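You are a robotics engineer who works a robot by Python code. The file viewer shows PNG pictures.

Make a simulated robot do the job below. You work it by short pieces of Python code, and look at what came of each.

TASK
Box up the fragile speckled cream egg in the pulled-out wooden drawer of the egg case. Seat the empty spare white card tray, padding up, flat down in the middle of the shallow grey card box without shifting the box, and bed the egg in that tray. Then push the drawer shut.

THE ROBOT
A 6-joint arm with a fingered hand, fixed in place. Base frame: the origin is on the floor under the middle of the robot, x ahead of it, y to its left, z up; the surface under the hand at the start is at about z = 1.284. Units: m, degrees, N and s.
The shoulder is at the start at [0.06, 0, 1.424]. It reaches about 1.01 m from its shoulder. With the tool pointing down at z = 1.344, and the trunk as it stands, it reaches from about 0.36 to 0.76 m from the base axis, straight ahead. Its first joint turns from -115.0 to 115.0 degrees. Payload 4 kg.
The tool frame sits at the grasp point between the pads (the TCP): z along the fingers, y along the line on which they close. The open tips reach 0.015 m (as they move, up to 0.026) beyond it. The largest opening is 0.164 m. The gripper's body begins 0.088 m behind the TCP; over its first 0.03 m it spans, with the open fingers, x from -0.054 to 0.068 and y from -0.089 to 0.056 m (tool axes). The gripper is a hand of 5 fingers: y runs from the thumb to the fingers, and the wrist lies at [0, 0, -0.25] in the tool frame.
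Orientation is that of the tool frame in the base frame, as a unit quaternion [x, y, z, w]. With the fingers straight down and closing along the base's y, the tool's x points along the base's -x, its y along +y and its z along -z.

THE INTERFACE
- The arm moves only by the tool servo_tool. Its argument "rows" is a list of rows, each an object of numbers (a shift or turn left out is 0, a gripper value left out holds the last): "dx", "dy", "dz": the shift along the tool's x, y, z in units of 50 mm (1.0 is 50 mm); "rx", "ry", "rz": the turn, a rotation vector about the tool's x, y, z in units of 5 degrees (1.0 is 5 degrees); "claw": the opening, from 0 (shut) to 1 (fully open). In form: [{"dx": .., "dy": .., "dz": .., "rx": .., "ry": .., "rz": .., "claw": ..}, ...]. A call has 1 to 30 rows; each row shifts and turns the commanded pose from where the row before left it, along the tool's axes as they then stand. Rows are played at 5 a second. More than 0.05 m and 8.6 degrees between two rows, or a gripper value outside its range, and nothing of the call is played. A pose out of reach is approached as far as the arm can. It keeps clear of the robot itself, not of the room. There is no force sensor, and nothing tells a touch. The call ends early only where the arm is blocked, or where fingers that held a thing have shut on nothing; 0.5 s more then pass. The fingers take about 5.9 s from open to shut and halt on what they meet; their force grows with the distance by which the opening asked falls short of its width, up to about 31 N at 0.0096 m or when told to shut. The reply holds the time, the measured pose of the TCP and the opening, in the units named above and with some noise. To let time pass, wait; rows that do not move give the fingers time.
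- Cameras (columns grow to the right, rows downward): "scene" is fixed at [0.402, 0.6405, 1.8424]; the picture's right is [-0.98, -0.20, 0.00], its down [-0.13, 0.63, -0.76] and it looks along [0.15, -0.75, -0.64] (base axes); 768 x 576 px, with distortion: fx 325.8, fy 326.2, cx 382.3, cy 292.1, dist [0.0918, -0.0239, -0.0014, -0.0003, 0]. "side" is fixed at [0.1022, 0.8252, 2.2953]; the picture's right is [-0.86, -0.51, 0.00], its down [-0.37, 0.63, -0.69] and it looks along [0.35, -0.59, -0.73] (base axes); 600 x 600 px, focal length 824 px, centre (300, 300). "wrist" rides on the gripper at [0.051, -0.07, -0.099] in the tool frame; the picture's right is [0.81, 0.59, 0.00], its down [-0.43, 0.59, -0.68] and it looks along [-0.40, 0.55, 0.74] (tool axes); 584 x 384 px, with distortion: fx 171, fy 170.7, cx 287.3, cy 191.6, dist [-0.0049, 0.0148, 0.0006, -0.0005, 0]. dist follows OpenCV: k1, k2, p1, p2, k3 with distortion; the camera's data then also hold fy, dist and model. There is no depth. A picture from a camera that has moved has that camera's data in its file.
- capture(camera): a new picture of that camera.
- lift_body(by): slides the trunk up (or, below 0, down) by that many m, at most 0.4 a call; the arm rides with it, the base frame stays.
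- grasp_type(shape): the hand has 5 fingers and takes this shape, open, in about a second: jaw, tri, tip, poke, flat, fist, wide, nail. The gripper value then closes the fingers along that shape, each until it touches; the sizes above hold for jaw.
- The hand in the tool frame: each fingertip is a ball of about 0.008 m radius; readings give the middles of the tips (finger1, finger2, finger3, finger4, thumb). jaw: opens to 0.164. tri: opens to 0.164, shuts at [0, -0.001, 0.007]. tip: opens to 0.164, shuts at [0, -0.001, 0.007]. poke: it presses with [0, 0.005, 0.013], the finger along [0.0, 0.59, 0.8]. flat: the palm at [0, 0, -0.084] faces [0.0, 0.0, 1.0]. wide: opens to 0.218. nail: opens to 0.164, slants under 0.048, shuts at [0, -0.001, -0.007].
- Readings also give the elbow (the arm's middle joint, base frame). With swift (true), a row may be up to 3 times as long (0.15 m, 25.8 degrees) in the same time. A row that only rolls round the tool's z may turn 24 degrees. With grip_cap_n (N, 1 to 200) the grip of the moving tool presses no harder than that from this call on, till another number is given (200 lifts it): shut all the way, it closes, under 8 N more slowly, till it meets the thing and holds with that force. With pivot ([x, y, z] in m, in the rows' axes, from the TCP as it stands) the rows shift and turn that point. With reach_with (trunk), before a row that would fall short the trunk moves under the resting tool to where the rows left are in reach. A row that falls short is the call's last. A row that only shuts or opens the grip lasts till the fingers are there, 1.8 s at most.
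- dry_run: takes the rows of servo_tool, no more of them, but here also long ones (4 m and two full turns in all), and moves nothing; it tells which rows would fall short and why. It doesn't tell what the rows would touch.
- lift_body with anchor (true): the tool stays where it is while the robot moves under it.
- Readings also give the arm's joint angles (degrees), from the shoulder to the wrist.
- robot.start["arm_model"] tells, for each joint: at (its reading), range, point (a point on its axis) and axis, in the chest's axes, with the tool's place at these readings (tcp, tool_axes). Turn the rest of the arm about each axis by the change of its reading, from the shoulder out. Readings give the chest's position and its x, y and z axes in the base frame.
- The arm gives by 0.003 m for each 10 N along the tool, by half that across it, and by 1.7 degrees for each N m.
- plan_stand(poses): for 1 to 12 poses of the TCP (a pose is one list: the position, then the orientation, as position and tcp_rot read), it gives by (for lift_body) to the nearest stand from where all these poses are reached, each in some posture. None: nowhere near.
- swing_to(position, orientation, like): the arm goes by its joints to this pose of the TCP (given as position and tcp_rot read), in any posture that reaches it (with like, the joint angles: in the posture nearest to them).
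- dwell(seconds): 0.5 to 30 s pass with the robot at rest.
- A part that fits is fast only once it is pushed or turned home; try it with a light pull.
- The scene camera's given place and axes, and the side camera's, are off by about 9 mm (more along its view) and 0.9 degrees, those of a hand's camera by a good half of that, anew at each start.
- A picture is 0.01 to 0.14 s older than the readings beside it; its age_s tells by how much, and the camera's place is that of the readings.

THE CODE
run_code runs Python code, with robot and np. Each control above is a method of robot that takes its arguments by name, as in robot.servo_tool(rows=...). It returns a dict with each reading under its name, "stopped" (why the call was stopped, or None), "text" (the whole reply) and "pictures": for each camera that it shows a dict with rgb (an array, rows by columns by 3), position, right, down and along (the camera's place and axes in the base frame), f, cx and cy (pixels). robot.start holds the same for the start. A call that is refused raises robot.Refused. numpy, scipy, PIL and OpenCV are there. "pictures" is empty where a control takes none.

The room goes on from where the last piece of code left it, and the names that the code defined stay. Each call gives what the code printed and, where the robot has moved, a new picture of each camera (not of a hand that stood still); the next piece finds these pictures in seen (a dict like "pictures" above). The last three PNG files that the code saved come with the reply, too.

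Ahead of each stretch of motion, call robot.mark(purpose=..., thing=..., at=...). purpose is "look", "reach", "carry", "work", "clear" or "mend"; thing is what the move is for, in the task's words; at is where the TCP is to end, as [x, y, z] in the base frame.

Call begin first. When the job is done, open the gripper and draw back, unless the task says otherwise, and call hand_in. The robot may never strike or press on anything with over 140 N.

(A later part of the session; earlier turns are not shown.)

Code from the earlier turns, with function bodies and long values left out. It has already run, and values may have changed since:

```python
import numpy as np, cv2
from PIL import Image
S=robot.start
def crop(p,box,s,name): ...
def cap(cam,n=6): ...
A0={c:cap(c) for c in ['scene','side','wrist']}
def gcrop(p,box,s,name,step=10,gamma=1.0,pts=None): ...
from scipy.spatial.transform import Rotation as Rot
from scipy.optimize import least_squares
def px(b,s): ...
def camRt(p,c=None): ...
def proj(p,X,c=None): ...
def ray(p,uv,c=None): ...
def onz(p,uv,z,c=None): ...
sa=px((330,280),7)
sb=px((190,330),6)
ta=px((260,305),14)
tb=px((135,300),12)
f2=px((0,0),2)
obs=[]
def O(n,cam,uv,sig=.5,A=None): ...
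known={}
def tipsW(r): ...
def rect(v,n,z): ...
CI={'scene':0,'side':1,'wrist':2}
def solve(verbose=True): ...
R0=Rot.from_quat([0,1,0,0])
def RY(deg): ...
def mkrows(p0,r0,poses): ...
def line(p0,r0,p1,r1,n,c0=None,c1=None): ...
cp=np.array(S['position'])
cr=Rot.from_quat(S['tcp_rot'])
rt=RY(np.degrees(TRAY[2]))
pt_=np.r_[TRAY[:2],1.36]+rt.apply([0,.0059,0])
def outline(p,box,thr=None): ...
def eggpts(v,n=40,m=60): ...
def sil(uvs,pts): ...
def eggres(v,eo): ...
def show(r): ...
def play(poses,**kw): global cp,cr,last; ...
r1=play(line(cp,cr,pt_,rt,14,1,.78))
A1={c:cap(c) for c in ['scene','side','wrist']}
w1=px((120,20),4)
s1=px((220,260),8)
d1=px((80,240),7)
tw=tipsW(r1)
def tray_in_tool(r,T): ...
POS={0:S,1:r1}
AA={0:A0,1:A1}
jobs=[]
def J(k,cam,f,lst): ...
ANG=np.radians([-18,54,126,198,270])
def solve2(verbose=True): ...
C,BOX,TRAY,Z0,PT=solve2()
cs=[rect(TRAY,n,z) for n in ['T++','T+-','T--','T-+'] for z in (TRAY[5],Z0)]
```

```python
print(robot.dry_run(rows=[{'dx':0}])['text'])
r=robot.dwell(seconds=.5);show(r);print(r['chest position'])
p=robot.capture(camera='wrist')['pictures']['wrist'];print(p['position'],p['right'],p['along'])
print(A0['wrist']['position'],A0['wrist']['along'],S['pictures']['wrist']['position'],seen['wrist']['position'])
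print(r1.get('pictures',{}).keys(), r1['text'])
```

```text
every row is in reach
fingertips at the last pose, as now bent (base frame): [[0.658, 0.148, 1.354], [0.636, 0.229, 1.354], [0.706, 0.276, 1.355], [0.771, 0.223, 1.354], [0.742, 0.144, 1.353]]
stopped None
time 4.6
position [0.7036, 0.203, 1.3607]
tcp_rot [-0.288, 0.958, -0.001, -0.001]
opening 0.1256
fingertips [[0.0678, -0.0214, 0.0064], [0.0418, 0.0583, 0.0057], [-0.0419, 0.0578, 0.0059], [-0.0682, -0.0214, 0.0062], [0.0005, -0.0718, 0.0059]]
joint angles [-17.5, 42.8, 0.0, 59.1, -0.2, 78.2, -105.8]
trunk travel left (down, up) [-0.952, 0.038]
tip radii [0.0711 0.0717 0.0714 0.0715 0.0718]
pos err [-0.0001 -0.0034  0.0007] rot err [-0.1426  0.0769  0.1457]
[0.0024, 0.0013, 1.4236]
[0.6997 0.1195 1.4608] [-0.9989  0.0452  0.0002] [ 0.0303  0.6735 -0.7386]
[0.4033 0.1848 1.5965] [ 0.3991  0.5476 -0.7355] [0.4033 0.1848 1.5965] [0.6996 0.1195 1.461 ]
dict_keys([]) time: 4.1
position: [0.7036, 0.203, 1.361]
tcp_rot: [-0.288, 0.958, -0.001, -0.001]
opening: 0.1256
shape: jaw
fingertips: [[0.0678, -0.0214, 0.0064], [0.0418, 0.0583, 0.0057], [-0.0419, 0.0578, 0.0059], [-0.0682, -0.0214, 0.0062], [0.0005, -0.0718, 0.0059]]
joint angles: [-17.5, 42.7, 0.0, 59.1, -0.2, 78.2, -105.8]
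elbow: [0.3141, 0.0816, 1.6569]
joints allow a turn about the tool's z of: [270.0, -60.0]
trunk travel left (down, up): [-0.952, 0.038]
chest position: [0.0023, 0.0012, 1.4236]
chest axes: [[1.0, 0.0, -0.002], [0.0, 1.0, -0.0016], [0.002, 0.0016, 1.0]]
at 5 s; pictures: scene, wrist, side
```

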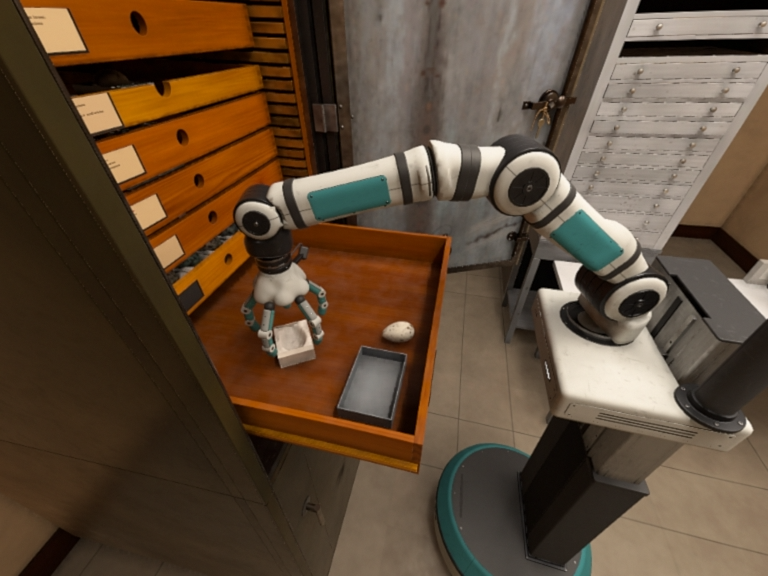

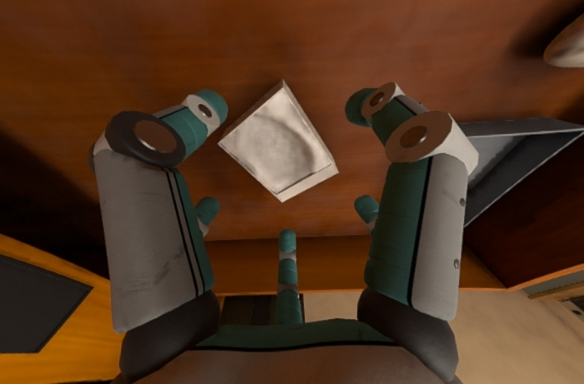

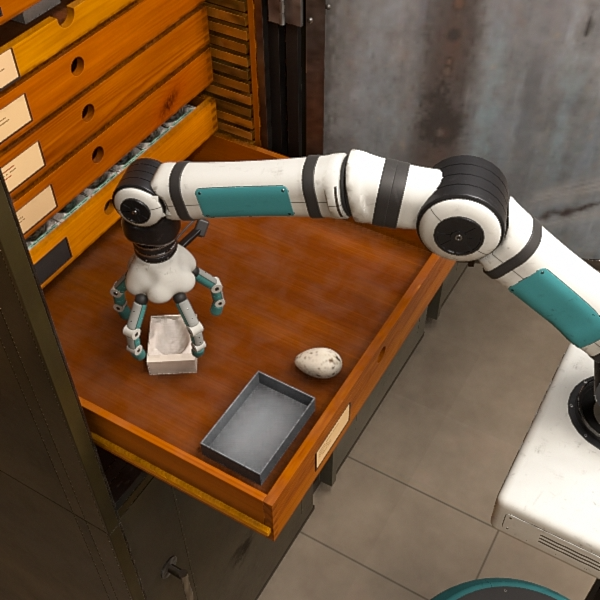

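```python
a_=np.radians(36);e_=np.arccos(.7365)
MR=np.array([[np.cos(a_),np.sin(a_),0],[-np.sin(a_)*np.cos(e_),np.cos(a_)*np.cos(e_),-np.sin(e_)],[-np.sin(a_)*np.sin(e_),np.cos(a_)*np.sin(e_),np.cos(e_)]]);MT=np.array([.051,-.0702,-.099])
def wcam(p,Rr):
    d=dict(A0['wrist']);d['position']=p+Rr.apply(MT);d['right'],d['down'],d['along']=Rr.apply(MR);return d
def prior_pose(k):
    r=POS[k];Rr=Rot.from_quat(r['tcp_rot']);R,t=camRt(AA[k]['wrist']);R2=Rot.from_matrix(R@MR)
    Rm=Rot.concatenate([Rr,R2]).mean()
    return (np.array(r['position'])+t-Rm.apply(MT))/2,Rm
def solve3():
    isr=lambda n:len(n)==3 and n[0] in 'BbTt' and n[1] in '+-'
    free=sorted({o[0] for o in obs if not isr(o[0]) and o[0] not in known})
    def tri(n):
        A=np.zeros((3,3));b=np.zeros(3)
        for o in obs:
            if o[0]==n:
                t,d=ray(o[2],o[3],C[o[1]]);M=np.eye(3)-np.outer(d,d);A+=M;b+=M@t
        return np.linalg.solve(A,b)
    K=sorted(POS);PP={k:prior_pose(k) for k in K};kid={id(AA[k]['wrist']):k for k in K}
    nf=31+3*len(free)
    x0=np.r_[C['scene'],C['side'],C['wrist'],BOX,TRAY,Z0,np.concatenate([tri(n) for n in free]),np.tile([0,0,0,0,0,0,.076,-.047,.08,-.014],len(K)),[.0085,.008,0,0]]
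    def hands(x): return {k:(PP[k][0]+x[nf+10*i:nf+10*i+3],Rot.from_rotvec(x[nf+10*i+3:nf+10*i+6])*PP[k][1]) for i,k in enumerate(K)}
    def pt(x,n,H=None):
        if n in known:
            i,k=int(n[1]),int(n[3:]);f=np.array(POS[k]['fingertips'])
            rad=np.hypot(f[:,0],f[:,1]).mean()+x[-2];z=f[:,2].mean()+x[-1]
            return H[k][0]+H[k][1].apply([rad*np.cos(ANG[i]),rad*np.sin(ANG[i]),z])
        if isr(n):
            v=x[18:24] if n[0] in 'Bb' else x[24:30]
            return rect(v,n,v[5] if n[0].isupper() else x[30])
        i=free.index(n); return x[31+3*i:34+3*i]
    def res(x):
        H=hands(x);W={k:wcam(*H[k]) for k in K}
        def jp(k,cam,fi,j):
            i=K.index(k);rad,z=x[nf+10*i+6+2*j:nf+10*i+8+2*j];w=x[-4+j];a=ANG[fi]
            c=H[k][0]+H[k][1].apply([rad*np.cos(a),rad*np.sin(a),z]);t=H[k][1].apply([-np.sin(a),np.cos(a),0])
            return c+w*t*np.sign(t@(AA[k][cam]['position']-c))
        r=[(proj(W[kid[id(p)]] if c=='wrist' else p,pt(x,n,H),x[6*CI[c]:6*CI[c]+6])[0]-uv)/(sg*(1.5 if n in known else 1)) for n,c,p,uv,sg in obs]
        r+=[(proj(W[k] if c=='wrist' else AA[k][c],jp(k,c,fi,j),x[6*CI[c]:6*CI[c]+6])[0]-uv)/(.8 if c=='wrist' else .4) for k,c,fi,j,uv in jobs]
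        sg=np.array([.005,.005,.008,.009,.009,.009])
        r+= [x[:6]/sg,x[6:12]/sg,x[12:18]/(sg*.55),[(x[30]-1.283)/.0015],x[-2:]/.001]
        r+=[x[nf+10*i:nf+10*i+6]/np.array([.001]*3+[.002]*3) for i in range(len(K))]
        r+=[[(pt(x,'Dtop+')[2]-pt(x,'Dtop-')[2])/.001],(pt(x,'Dtop+')[:2]-pt(x,'Dbot+')[:2])/.001]
        return np.concatenate(r)
    s=least_squares(res,x0,loss='soft_l1',x_scale=.01,max_nfev=14)
    x=s.x; sd=np.sqrt(np.diag(np.linalg.pinv(s.jac.T@s.jac)))
    Cn={c:x[6*i:6*i+6] for c,i in CI.items()}
    print(Cn,sd[12:18]); print('box',x[18:24],np.degrees(x[20]),sd[18:24]);print('tray',x[24:30],np.degrees(x[26]),sd[24:30]);print('floor',x[30],'hands',x[nf:-4].reshape(-1,10),x[-4:])
    for n in free:
        if n[0] in 'Dh': print(n,pt(x,n))
    r=res(x);print('rms',np.sqrt(np.mean(r**2)))
    for i,o in enumerate(obs+jobs):
        if np.hypot(*r[2*i:2*i+2])>1.5: print(o[0],o[1],o[2:4] if i>=len(obs) else '',r[2*i:2*i+2])
    return Cn,x[18:24],x[24:30],x[30],{n:pt(x,n) for n in free},hands(x)
C,BOX,TRAY,Z0,PT,H=solve3()
print(H[0][0],H[1][0],cp,H[1][1].inv().apply(np.r_[TRAY[:2],TRAY[5]]-H[1][0]),(H[1][1]*R0.inv()).as_rotvec(degrees=True))
```

```text
{'scene': array([-0.0013,  0.001 , -0.0032,  0.0238, -0.0203, -0.0125]), 'side': array([-0.0035,  0.0028, -0.0024,  0.0023, -0.0015,  0.0096]), 'wrist': array([ 0.0002, -0.0039, -0.0008, -0.0048,  0.0011,  0.0092])} [0.0006 0.0008 0.0011 0.0035 0.0029 0.0035]
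box [ 0.5074  0.2643 -0.0128  0.0986  0.1492  1.3122] -0.733933937749776 [0.0009 0.0011 0.0037 0.0007 0.0009 0.0015]
tray [0.7078 0.2012 0.5834 0.0736 0.0946 1.3168] 33.42559414314275 [0.001  0.0012 0.0046 0.0005 0.0007 0.0013]
floor 1.2837136595953258 hands [[-0.0003 -0.0003 -0.0001 -0.0004  0.0001 -0.001   0.075  -0.0464  0.0867 -0.0141]
 [ 0.     -0.0008 -0.0001 -0.0003  0.     -0.0006  0.077  -0.0478  0.0793 -0.0136]] [0.0085 0.0079 0.0017 0.0001]
Dbot+ [0.401  0.3995 1.2762]
Din+ [0.4151 0.3885 1.3702]
Dtop+ [0.4008 0.3999 1.3706]
Dtop- [ 0.3974 -0.218   1.373 ]
h1 [0.9014 0.0879 1.6781]
h2 [0.9008 0.0885 1.6016]
h3 [0.9013 0.0879 1.5248]
h4 [0.9017 0.0878 1.4198]
rms 0.5187910096799894
T-+ wrist  [0.5342 1.822 ]
[0.4539 0.2548 1.4976] [0.7035 0.2036 1.3613] [0.7037 0.2064 1.36  ] [-0.0023 -0.0043  0.0445] [-0.1552  0.0835 33.4055]
at 5 s; pictures: none, as the robot has not moved
```

```python
tg=cp+cr.apply([-.0023,.0015,.0425])
r2=play(line(cp,cr,tg,cr,6,.78,.71))
A2={c:cap(c) for c in ['scene','side','wrist']}
WT=wcam(np.zeros(3),Rot.identity())
def traypts(c,rv=(0,0,0)):
    return np.array(c)+Rot.from_rotvec(rv).apply([[sx*TRAY[3]/2,sy*TRAY[4]/2,z] for z in (0,.033) for sx,sy in [(1,-1),(-1,-1),(-1,1),(1,1)]])
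gcrop(A2['wrist'],(160,80,410,280),5,'a.png',10,.8,pts=proj(WT,traypts([0,-.0058,.002]),C['wrist']))
gcrop(A2['scene'],(240,290,350,390),9,'b.png',10,.8)
gcrop(A2['side'],(100,270,250,400),7,'c.png',10,.8)
```

```text
stopped None
time 6.0
position [0.7039, 0.2071, 1.3189]
tcp_rot [-0.288, 0.958, -0.002, -0.002]
opening 0.1158
fingertips [[0.0634, -0.021, 0.0069], [0.0393, 0.0532, 0.0067], [-0.0386, 0.0531, 0.0074], [-0.0631, -0.02, 0.0077], [0.0005, -0.0658, 0.0062]]
joint angles [-17.7, 44.4, 0.0, 62.1, -0.2, 73.5, -105.6]
trunk travel left (down, up) [-0.952, 0.038]
tip radii [0.0668 0.0661 0.0656 0.0662 0.0658]
pos err [-0.0009 -0.0018  0.0014] rot err [-0.2852  0.1538  0.1457]
at 6 s; pictures: scene, wrist, side, a.png, b.png, c.png
```

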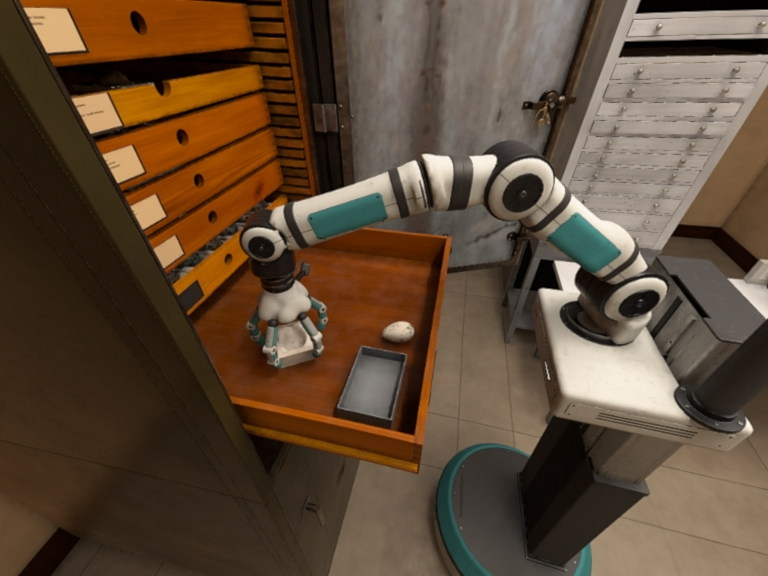

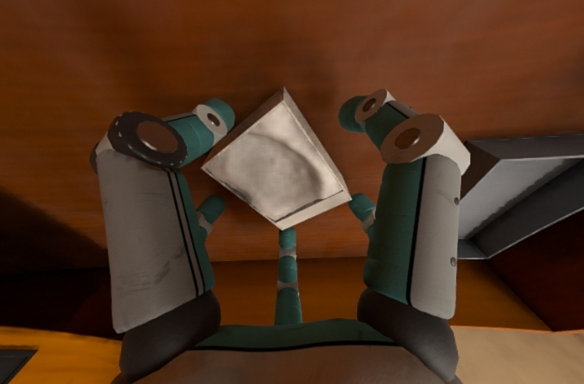

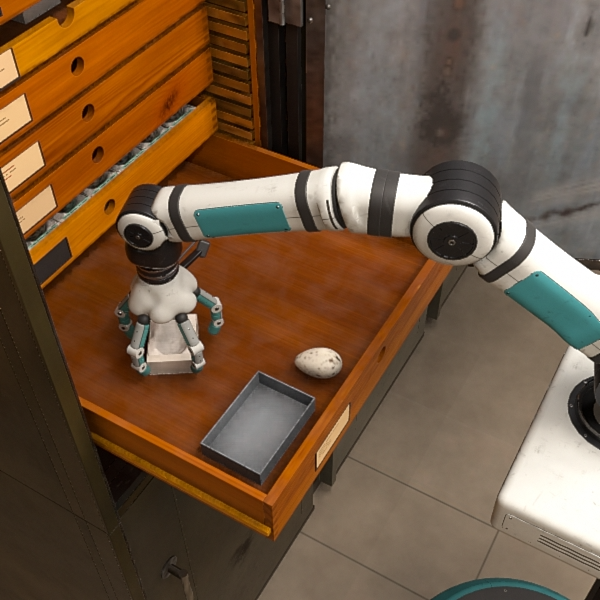

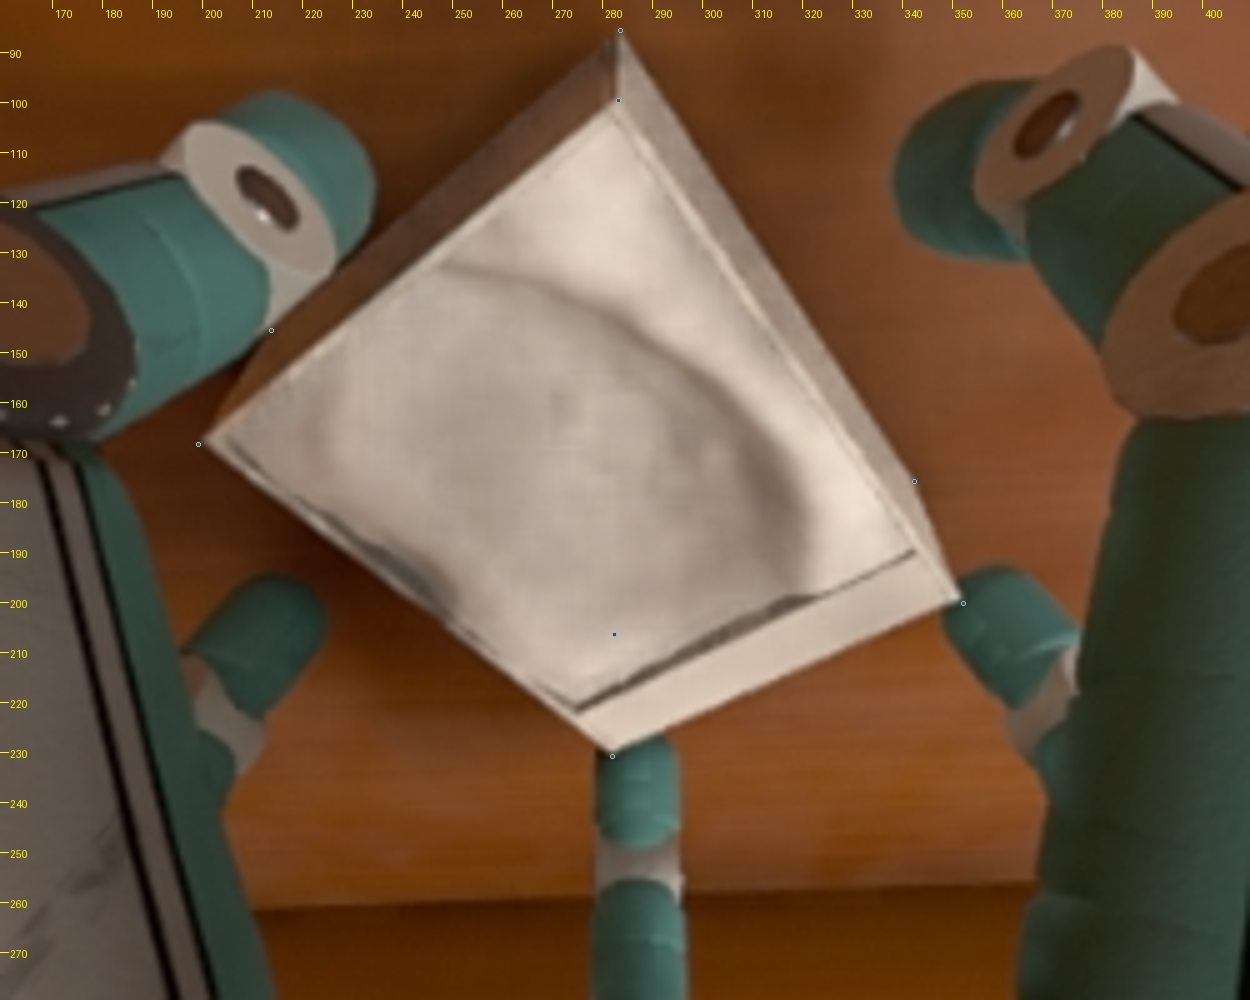

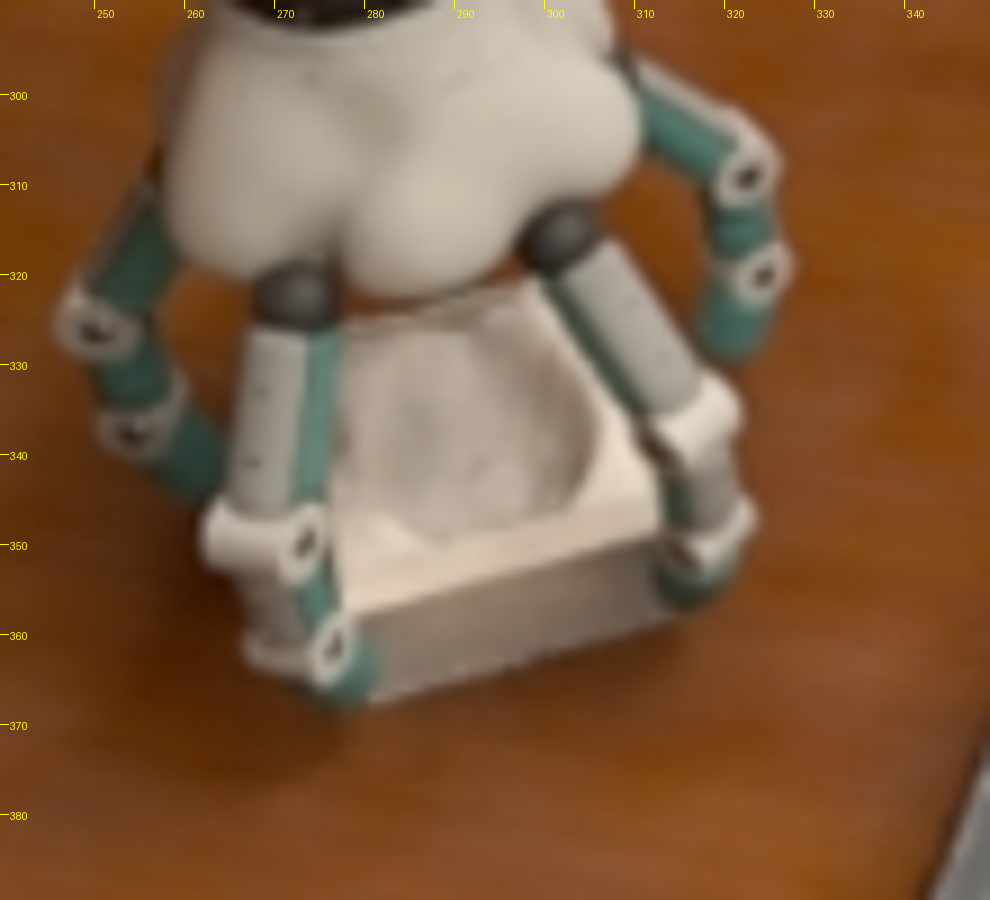

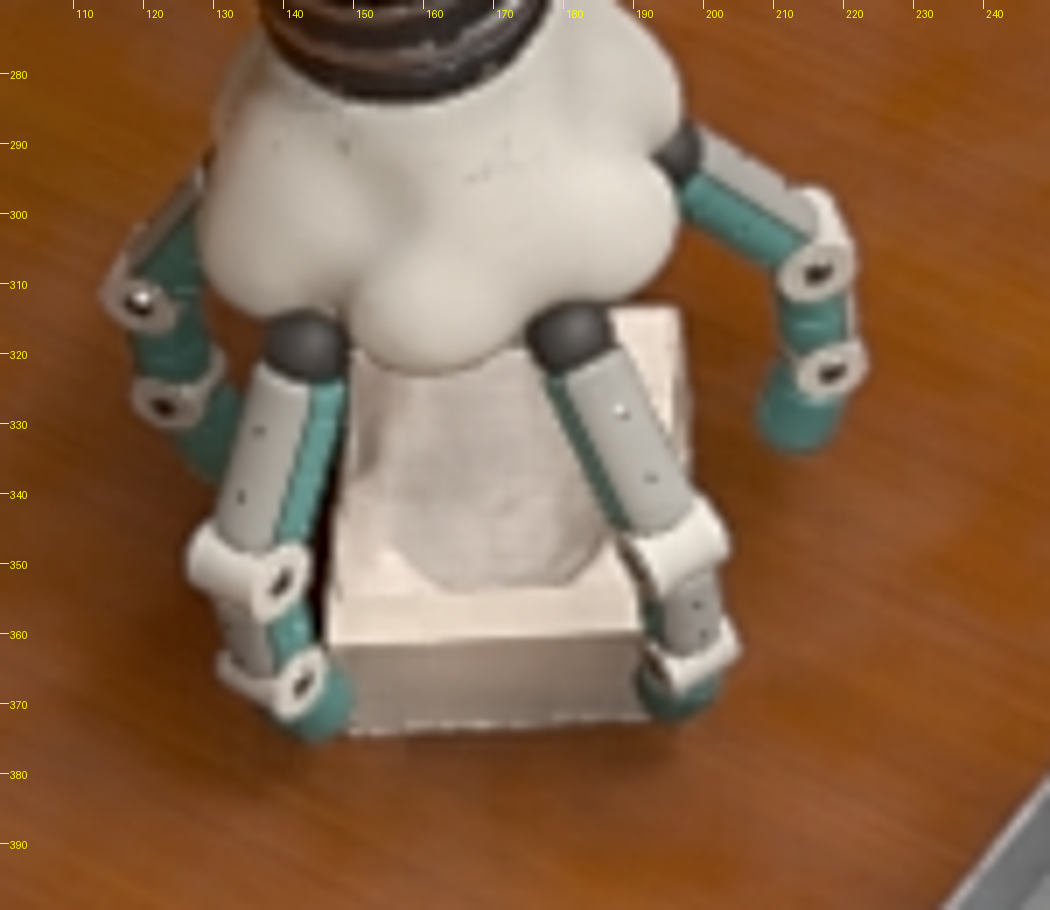

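```python
POS[2]=r2;AA[2]=A2
w2=px((160,80),5);s2=px((240,290),9);d2=px((100,270),7)
for n,q in [('T--',(617,102)),('T+-',(202,440)),('T++',(611,754)),('T-+',(962,600)),('t--',(618,33))]: O(n,'wrist',w2(*q),.4,A2)
J(2,'scene',s2,[(0,0,(748,176)),(0,1,(763,276)),(2,0,(305,542)),(2,1,(333,649)),(3,0,(96,331)),(3,1,(133,434))])
J(2,'side',d2,[(0,0,(817,272)),(0,1,(831,372)),(2,0,(281,582)),(2,1,(301,684)),(3,1,(164,407))])
J(2,'wrist',w2,[(0,1,(1047,125))])
O('hollow','side',tb(452,505),1.);O('hollow','scene',ta(470,518),1.);O('hollow','wrist',px((205,65),8)(560,612),1.5,A1);O('hollow','wrist',w2(568,408),1.5,A2)
C,BOX,TRAY,Z0,PT,H=solve3()
print(H[2][0],cp,H[2][1].inv().apply(np.r_[TRAY[:2],TRAY[5]]-H[2][0]),(H[2][1]*R0.inv()).as_rotvec(degrees=True))
# top-down rectified views of the tray
def rectify(p,c,cen,yaw,z,half=.06,n=480):
    g=np.linspace(-half,half,n);X,Y=np.meshgrid(g,-g)
    P_=Rot.from_euler('z',yaw).apply(np.c_[X.ravel(),Y.ravel(),0*X.ravel()])+[cen[0],cen[1],z]
    uv=proj(p,P_,c).reshape(n,n,2).astype(np.float32)
    im=cv2.remap(p['rgb'],uv[...,0],uv[...,1],cv2.INTER_CUBIC)
    for a in np.arange(-np.floor(half*100),np.floor(half*100)+1):
        for b in np.arange(-np.floor(half*100),np.floor(half*100)+1):
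            cv2.circle(im,(int(round((a/100+half)/2/half*(n-1))),int(round((b/100+half)/2/half*(n-1)))),2 if a==b==0 else 1,(0,120,255),-1)
    return im
Image.fromarray(np.hstack([rectify(A0['scene'],C['scene'],TRAY,TRAY[2],TRAY[5]),rectify(A0['side'],C['side'],TRAY,TRAY[2],TRAY[5]),rectify(dict(wcam(*H[1]),rgb=A1['wrist']['rgb']),C['wrist'],TRAY,TRAY[2],TRAY[5])])).save('a.png')
```

```text
{'scene': array([-0.0015, -0.0014, -0.0027,  0.0194, -0.0205, -0.0147]), 'side': array([-0.0031, -0.0019, -0.0009, -0.002 , -0.0023,  0.0082]), 'wrist': array([ 0.0003, -0.0036, -0.0005, -0.0032,  0.0019,  0.0094])} [0.0005 0.0008 0.001  0.0029 0.0026 0.0031]
box [ 0.5072  0.2649 -0.0117  0.0985  0.1489  1.3125] -0.6697280815109438 [0.0008 0.0009 0.0035 0.0007 0.0008 0.0014]
tray [0.7073 0.2023 0.5829 0.0733 0.0944 1.3165] 33.39795414549659 [0.0007 0.0008 0.0038 0.0004 0.0006 0.0011]
floor 1.2835594277548048 hands [[-0.0001  0.      0.0001  0.0003  0.0003  0.0001  0.0748 -0.047   0.0865 -0.0147]
 [-0.0002  0.0003 -0.0007 -0.     -0.0004 -0.0002  0.0767 -0.0485  0.0791 -0.0142]
 [ 0.0001 -0.0003  0.0004  0.0004 -0.0003 -0.0003  0.0749 -0.0478  0.0755 -0.0134]] [ 0.0085  0.0079  0.0015 -0.0001]
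Dbot+ [0.4006 0.3999 1.2775]
Din+ [0.4149 0.3887 1.3712]
Dtop+ [0.4007 0.3999 1.3707]
Dtop- [ 0.3989 -0.2196  1.3708]
h1 [0.9018 0.0882 1.6765]
h2 [0.9009 0.0893 1.6002]
h3 [0.9011 0.089  1.5235]
h4 [0.9015 0.0891 1.4185]
hollow [0.7148 0.1951 1.2933]
rms 0.4467432977624905
T-+ wrist  [0.2254 2.2393]
[0.7043 0.2068 1.3194] [0.7048 0.2089 1.3175] [-0.0001 -0.0054  0.003 ] [-0.2247  0.2114 33.3721]
at 6 s; pictures: a.png
```

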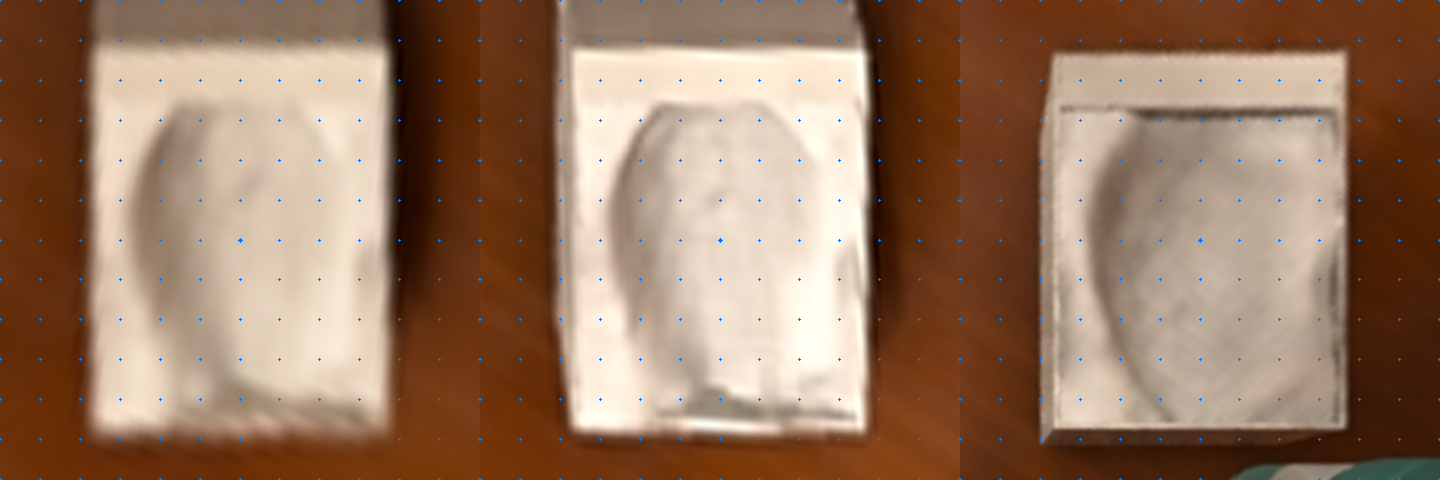

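```python
r3=play([(cp,cr,.63),(cp,cr,.63)],grip_cap_n=10)
A3={c:cap(c,4) for c in ['wrist']}
gcrop(A3['wrist'],(160,80,410,280),5,'a.png',10,.8,pts=proj(WT,traypts([-.0001,-.0054,.003]),C['wrist']))
```

```text
stopped None
time 7.7
position [0.7039, 0.2071, 1.3193]
tcp_rot [-0.288, 0.958, -0.001, -0.001]
opening 0.0996
fingertips [[0.0491, -0.0157, 0.0059], [0.0342, 0.0449, 0.0062], [-0.0332, 0.0447, 0.0058], [-0.0506, -0.016, 0.0059], [-0.0005, -0.0613, 0.006]]
joint angles [-17.7, 44.4, 0.0, 62.1, -0.2, 73.5, -105.6]
trunk travel left (down, up) [-0.952, 0.038]
tip radii [0.0515 0.0564 0.0557 0.0531 0.0613]
pos err [-0.0009 -0.0018  0.0018] rot err [-0.1426  0.0769  0.1457]
at 8 s; pictures: scene, wrist, side, a.png
```

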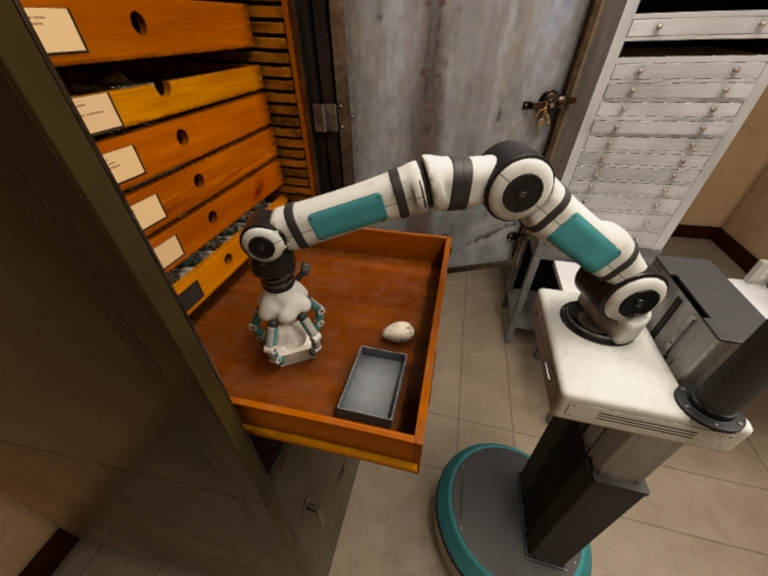

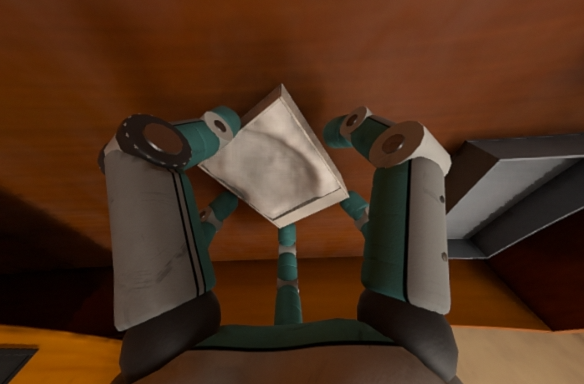

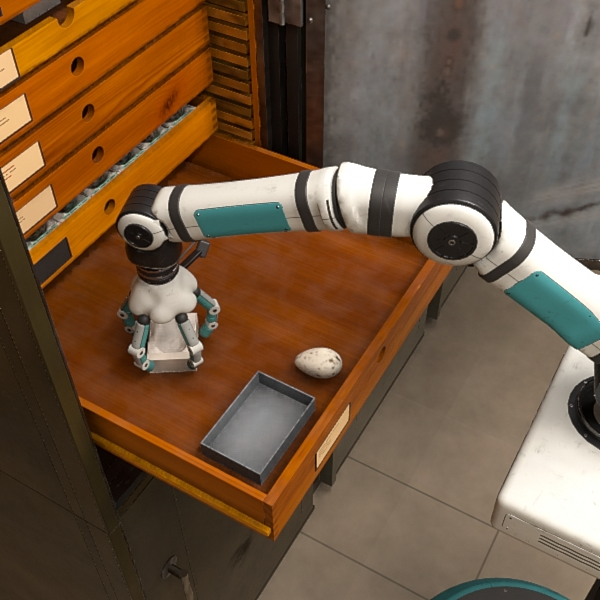

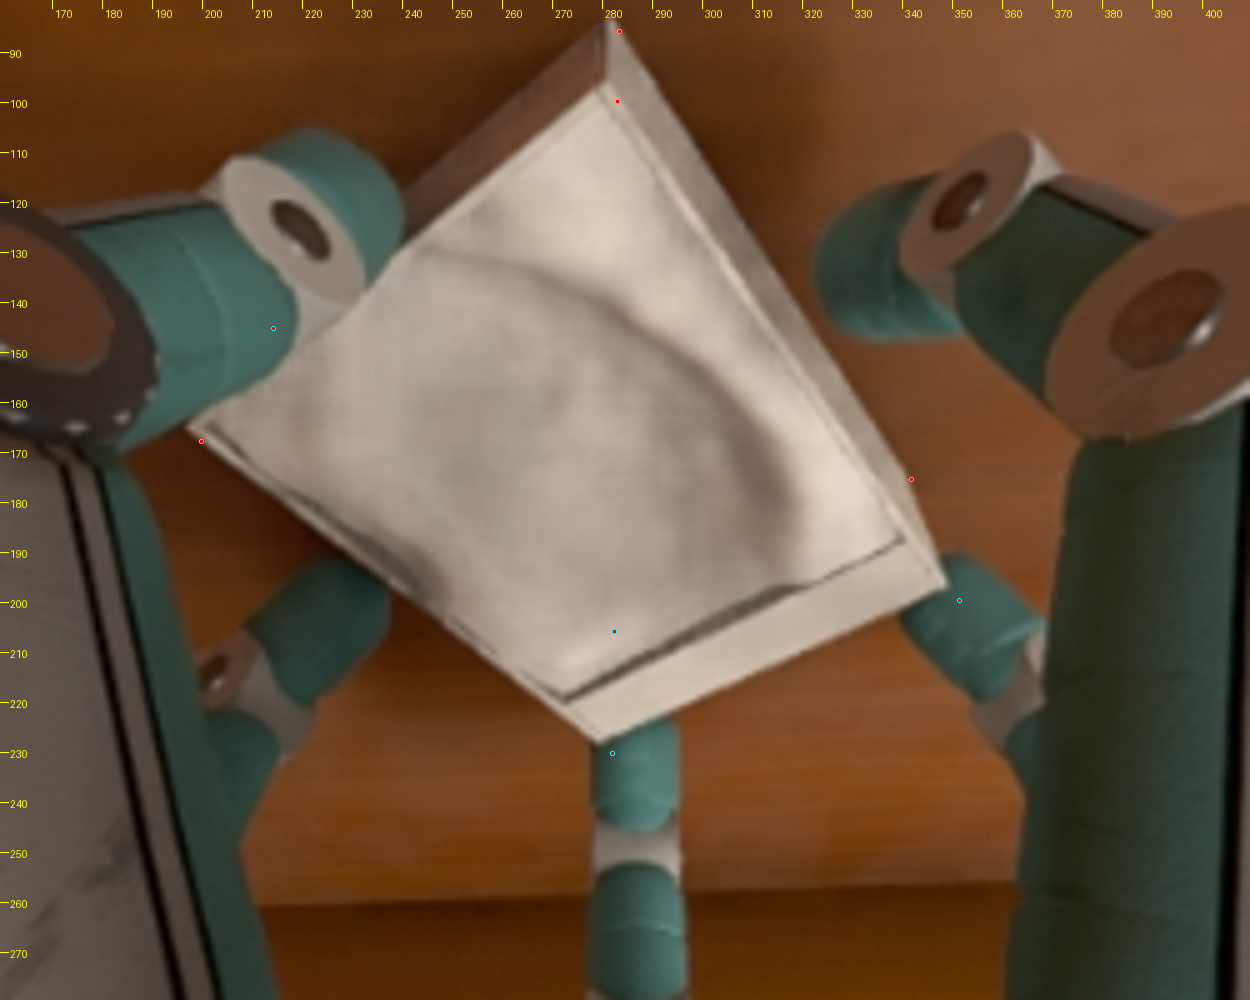

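```python
r3=play([(cp,cr,.63)]*3,grip_cap_n=2)
A3={c:cap(c,4) for c in ['wrist']}
gcrop(A3['wrist'],(160,80,410,280),5,'a.png',10,.8,pts=proj(WT,traypts([-.0001,-.0054,.003]),C['wrist']))
```

```text
stopped None
time 8.8
position [0.7038, 0.2072, 1.3194]
tcp_rot [-0.288, 0.958, -0.001, -0.001]
opening 0.1051
fingertips [[0.0553, -0.0176, 0.006], [0.0346, 0.0467, 0.0059], [-0.0355, 0.0479, 0.0066], [-0.0548, -0.0176, 0.006], [0.0002, -0.0619, 0.0067]]
joint angles [-17.7, 44.4, 0.0, 62.1, -0.2, 73.5, -105.6]
trunk travel left (down, up) [-0.952, 0.038]
tip radii [0.058  0.0581 0.0596 0.0576 0.0619]
pos err [-0.001  -0.0017  0.0019] rot err [-0.1426  0.0769  0.1457]
at 9 s; pictures: scene, wrist, side, a.png
```

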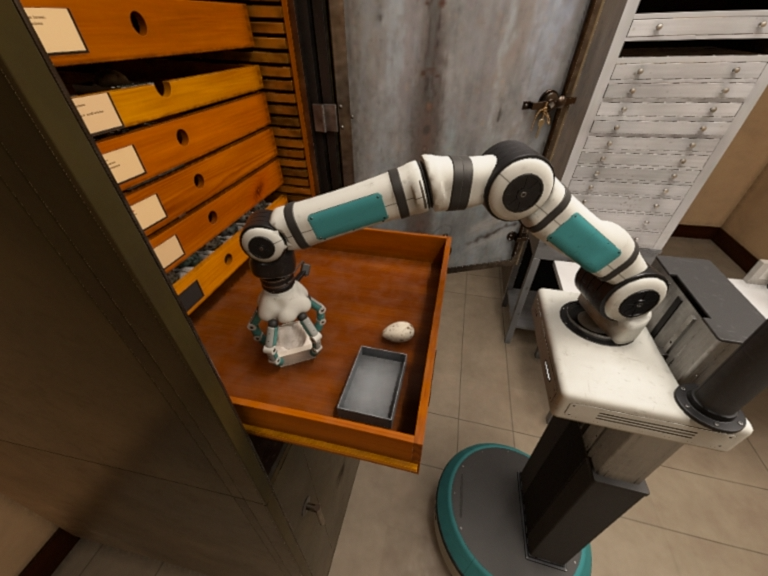

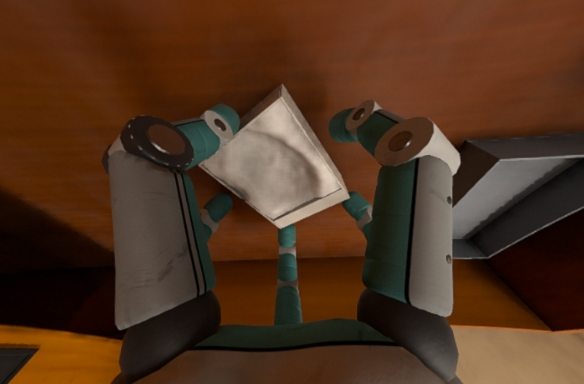

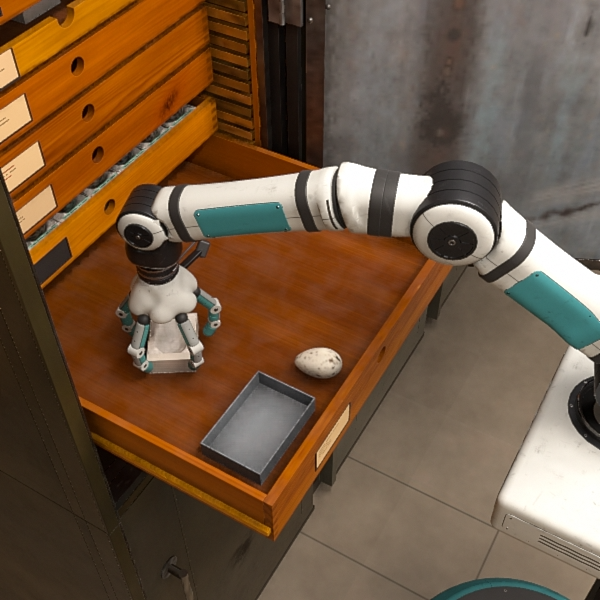

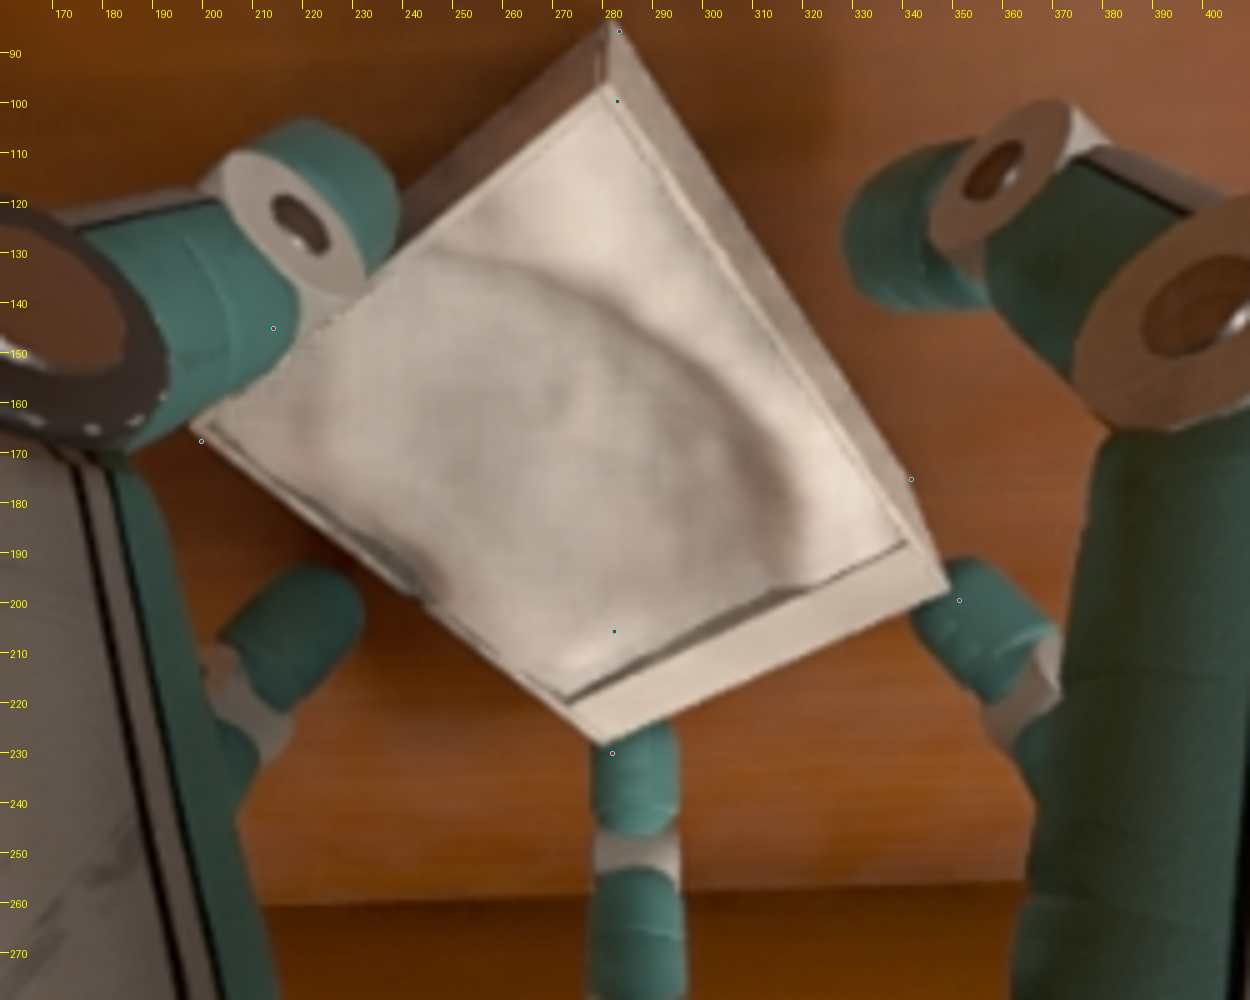

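```python
from math import comb
def bez(ctrl,r0,r1,n,c0=None,c1=None,rwin=(0,1),cwin=(0,1)):
    ctrl=np.array(ctrl,float);m=len(ctrl)-1;u=np.linspace(0,1,400)
    B=sum(comb(m,i)*np.outer(u**i*(1-u)**(m-i),ctrl[i]) for i in range(m+1))
    L=np.r_[0,np.cumsum(np.linalg.norm(np.diff(B,axis=0),axis=1))];L/=L[-1]
    ss=lambda t:(lambda t:t*t*(3-2*t))(np.clip(t,0,1))
    w=(r0.inv()*r1).as_rotvec();out=[]
    for i in range(1,n+1):
        t=i/n;p=np.array([np.interp(ss(t),L,B[:,j]) for j in range(3)])
        c=None if c1 is None else c0+(c1-c0)*float(np.clip((t-cwin[0])/(cwin[1]-cwin[0]),0,1))
        out.append((p,r0*Rot.from_rotvec(w*ss((t-rwin[0])/(rwin[1]-rwin[0]))),c))
    return out
rb=RY(np.degrees(BOX[2]));OFF=np.array([-.0004,-.0018,.001])
pb=np.r_[BOX[:2],1.36]-rb.apply([-.0004,-.0073,0])-OFF
poses=bez([cp,cp+[0,0,.08],pb+[0.01,0,.04],pb],cr,rb,18,rwin=(.12,.92))
print(np.array([p[0] for p in poses]))
d=robot.dry_run(rows=mkrows(cp,cr,poses))['text'];print(d)
assert d.startswith('every')
robot.mark(purpose='carry',thing='empty spare white card tray',at=[float(pb[0]),float(pb[1]),1.322])
r4=play(poses,grip_cap_n=3)
A4={c:cap(c) for c in ['scene','side','wrist']}
gcrop(A4['wrist'],(150,20,420,280),4,'a.png',10,.7,pts=proj(WT,traypts([-.0004,-.0073,.003]),C['wrist']))
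gcrop(A4['scene'],(310,310,440,440),8,'b.png',10,.8)
gcrop(A4['side'],(180,320,340,500),6,'c.png',10,.8)
```

```text
[[0.7047 0.209  1.3197]
 [0.704  0.2092 1.3259]
 [0.7013 0.2101 1.3353]
 [0.695  0.2123 1.3462]
 [0.6846 0.2159 1.3569]
 [0.6706 0.2207 1.366 ]
 [0.6541 0.2264 1.3733]
 [0.636  0.2326 1.3787]
 [0.6169 0.2391 1.3823]
 [0.5976 0.2456 1.3843]
 [0.5787 0.2519 1.3847]
 [0.5608 0.2579 1.3836]
 [0.5444 0.2632 1.3811]
 [0.5302 0.2677 1.3772]
 [0.5189 0.2711 1.3721]
 [0.5114 0.2732 1.3662]
 [0.508  0.2739 1.3611]
 [0.5073 0.274  1.359 ]]
every row is in reach
fingertips at the last pose, as now bent (base frame): [[0.451, 0.254, 1.353], [0.472, 0.319, 1.354], [0.542, 0.318, 1.354], [0.561, 0.253, 1.353], [0.506, 0.21, 1.352]]
stopped None
time 12.7
position [0.5069, 0.2715, 1.358]
tcp_rot [0.004, 1.0, 0.0, -0.002]
opening 0.101
fingertips [[0.0527, -0.017, 0.0051], [0.0336, 0.0455, 0.0069], [-0.0332, 0.046, 0.0078], [-0.0537, -0.0164, 0.0064], [-0.0005, -0.0603, 0.0063]]
joint angles [-31.2, 16.8, 0.0, 98.9, 0.1, 64.3, -58.3]
trunk travel left (down, up) [-0.952, 0.038]
tip radii [0.0554 0.0566 0.0567 0.0561 0.0603]
pos err [-0.0004 -0.0025 -0.001 ] rot err [0.0013 0.2292 0.2114]
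at 13 s; pictures: scene, wrist, side, a.png, b.png, c.png
```

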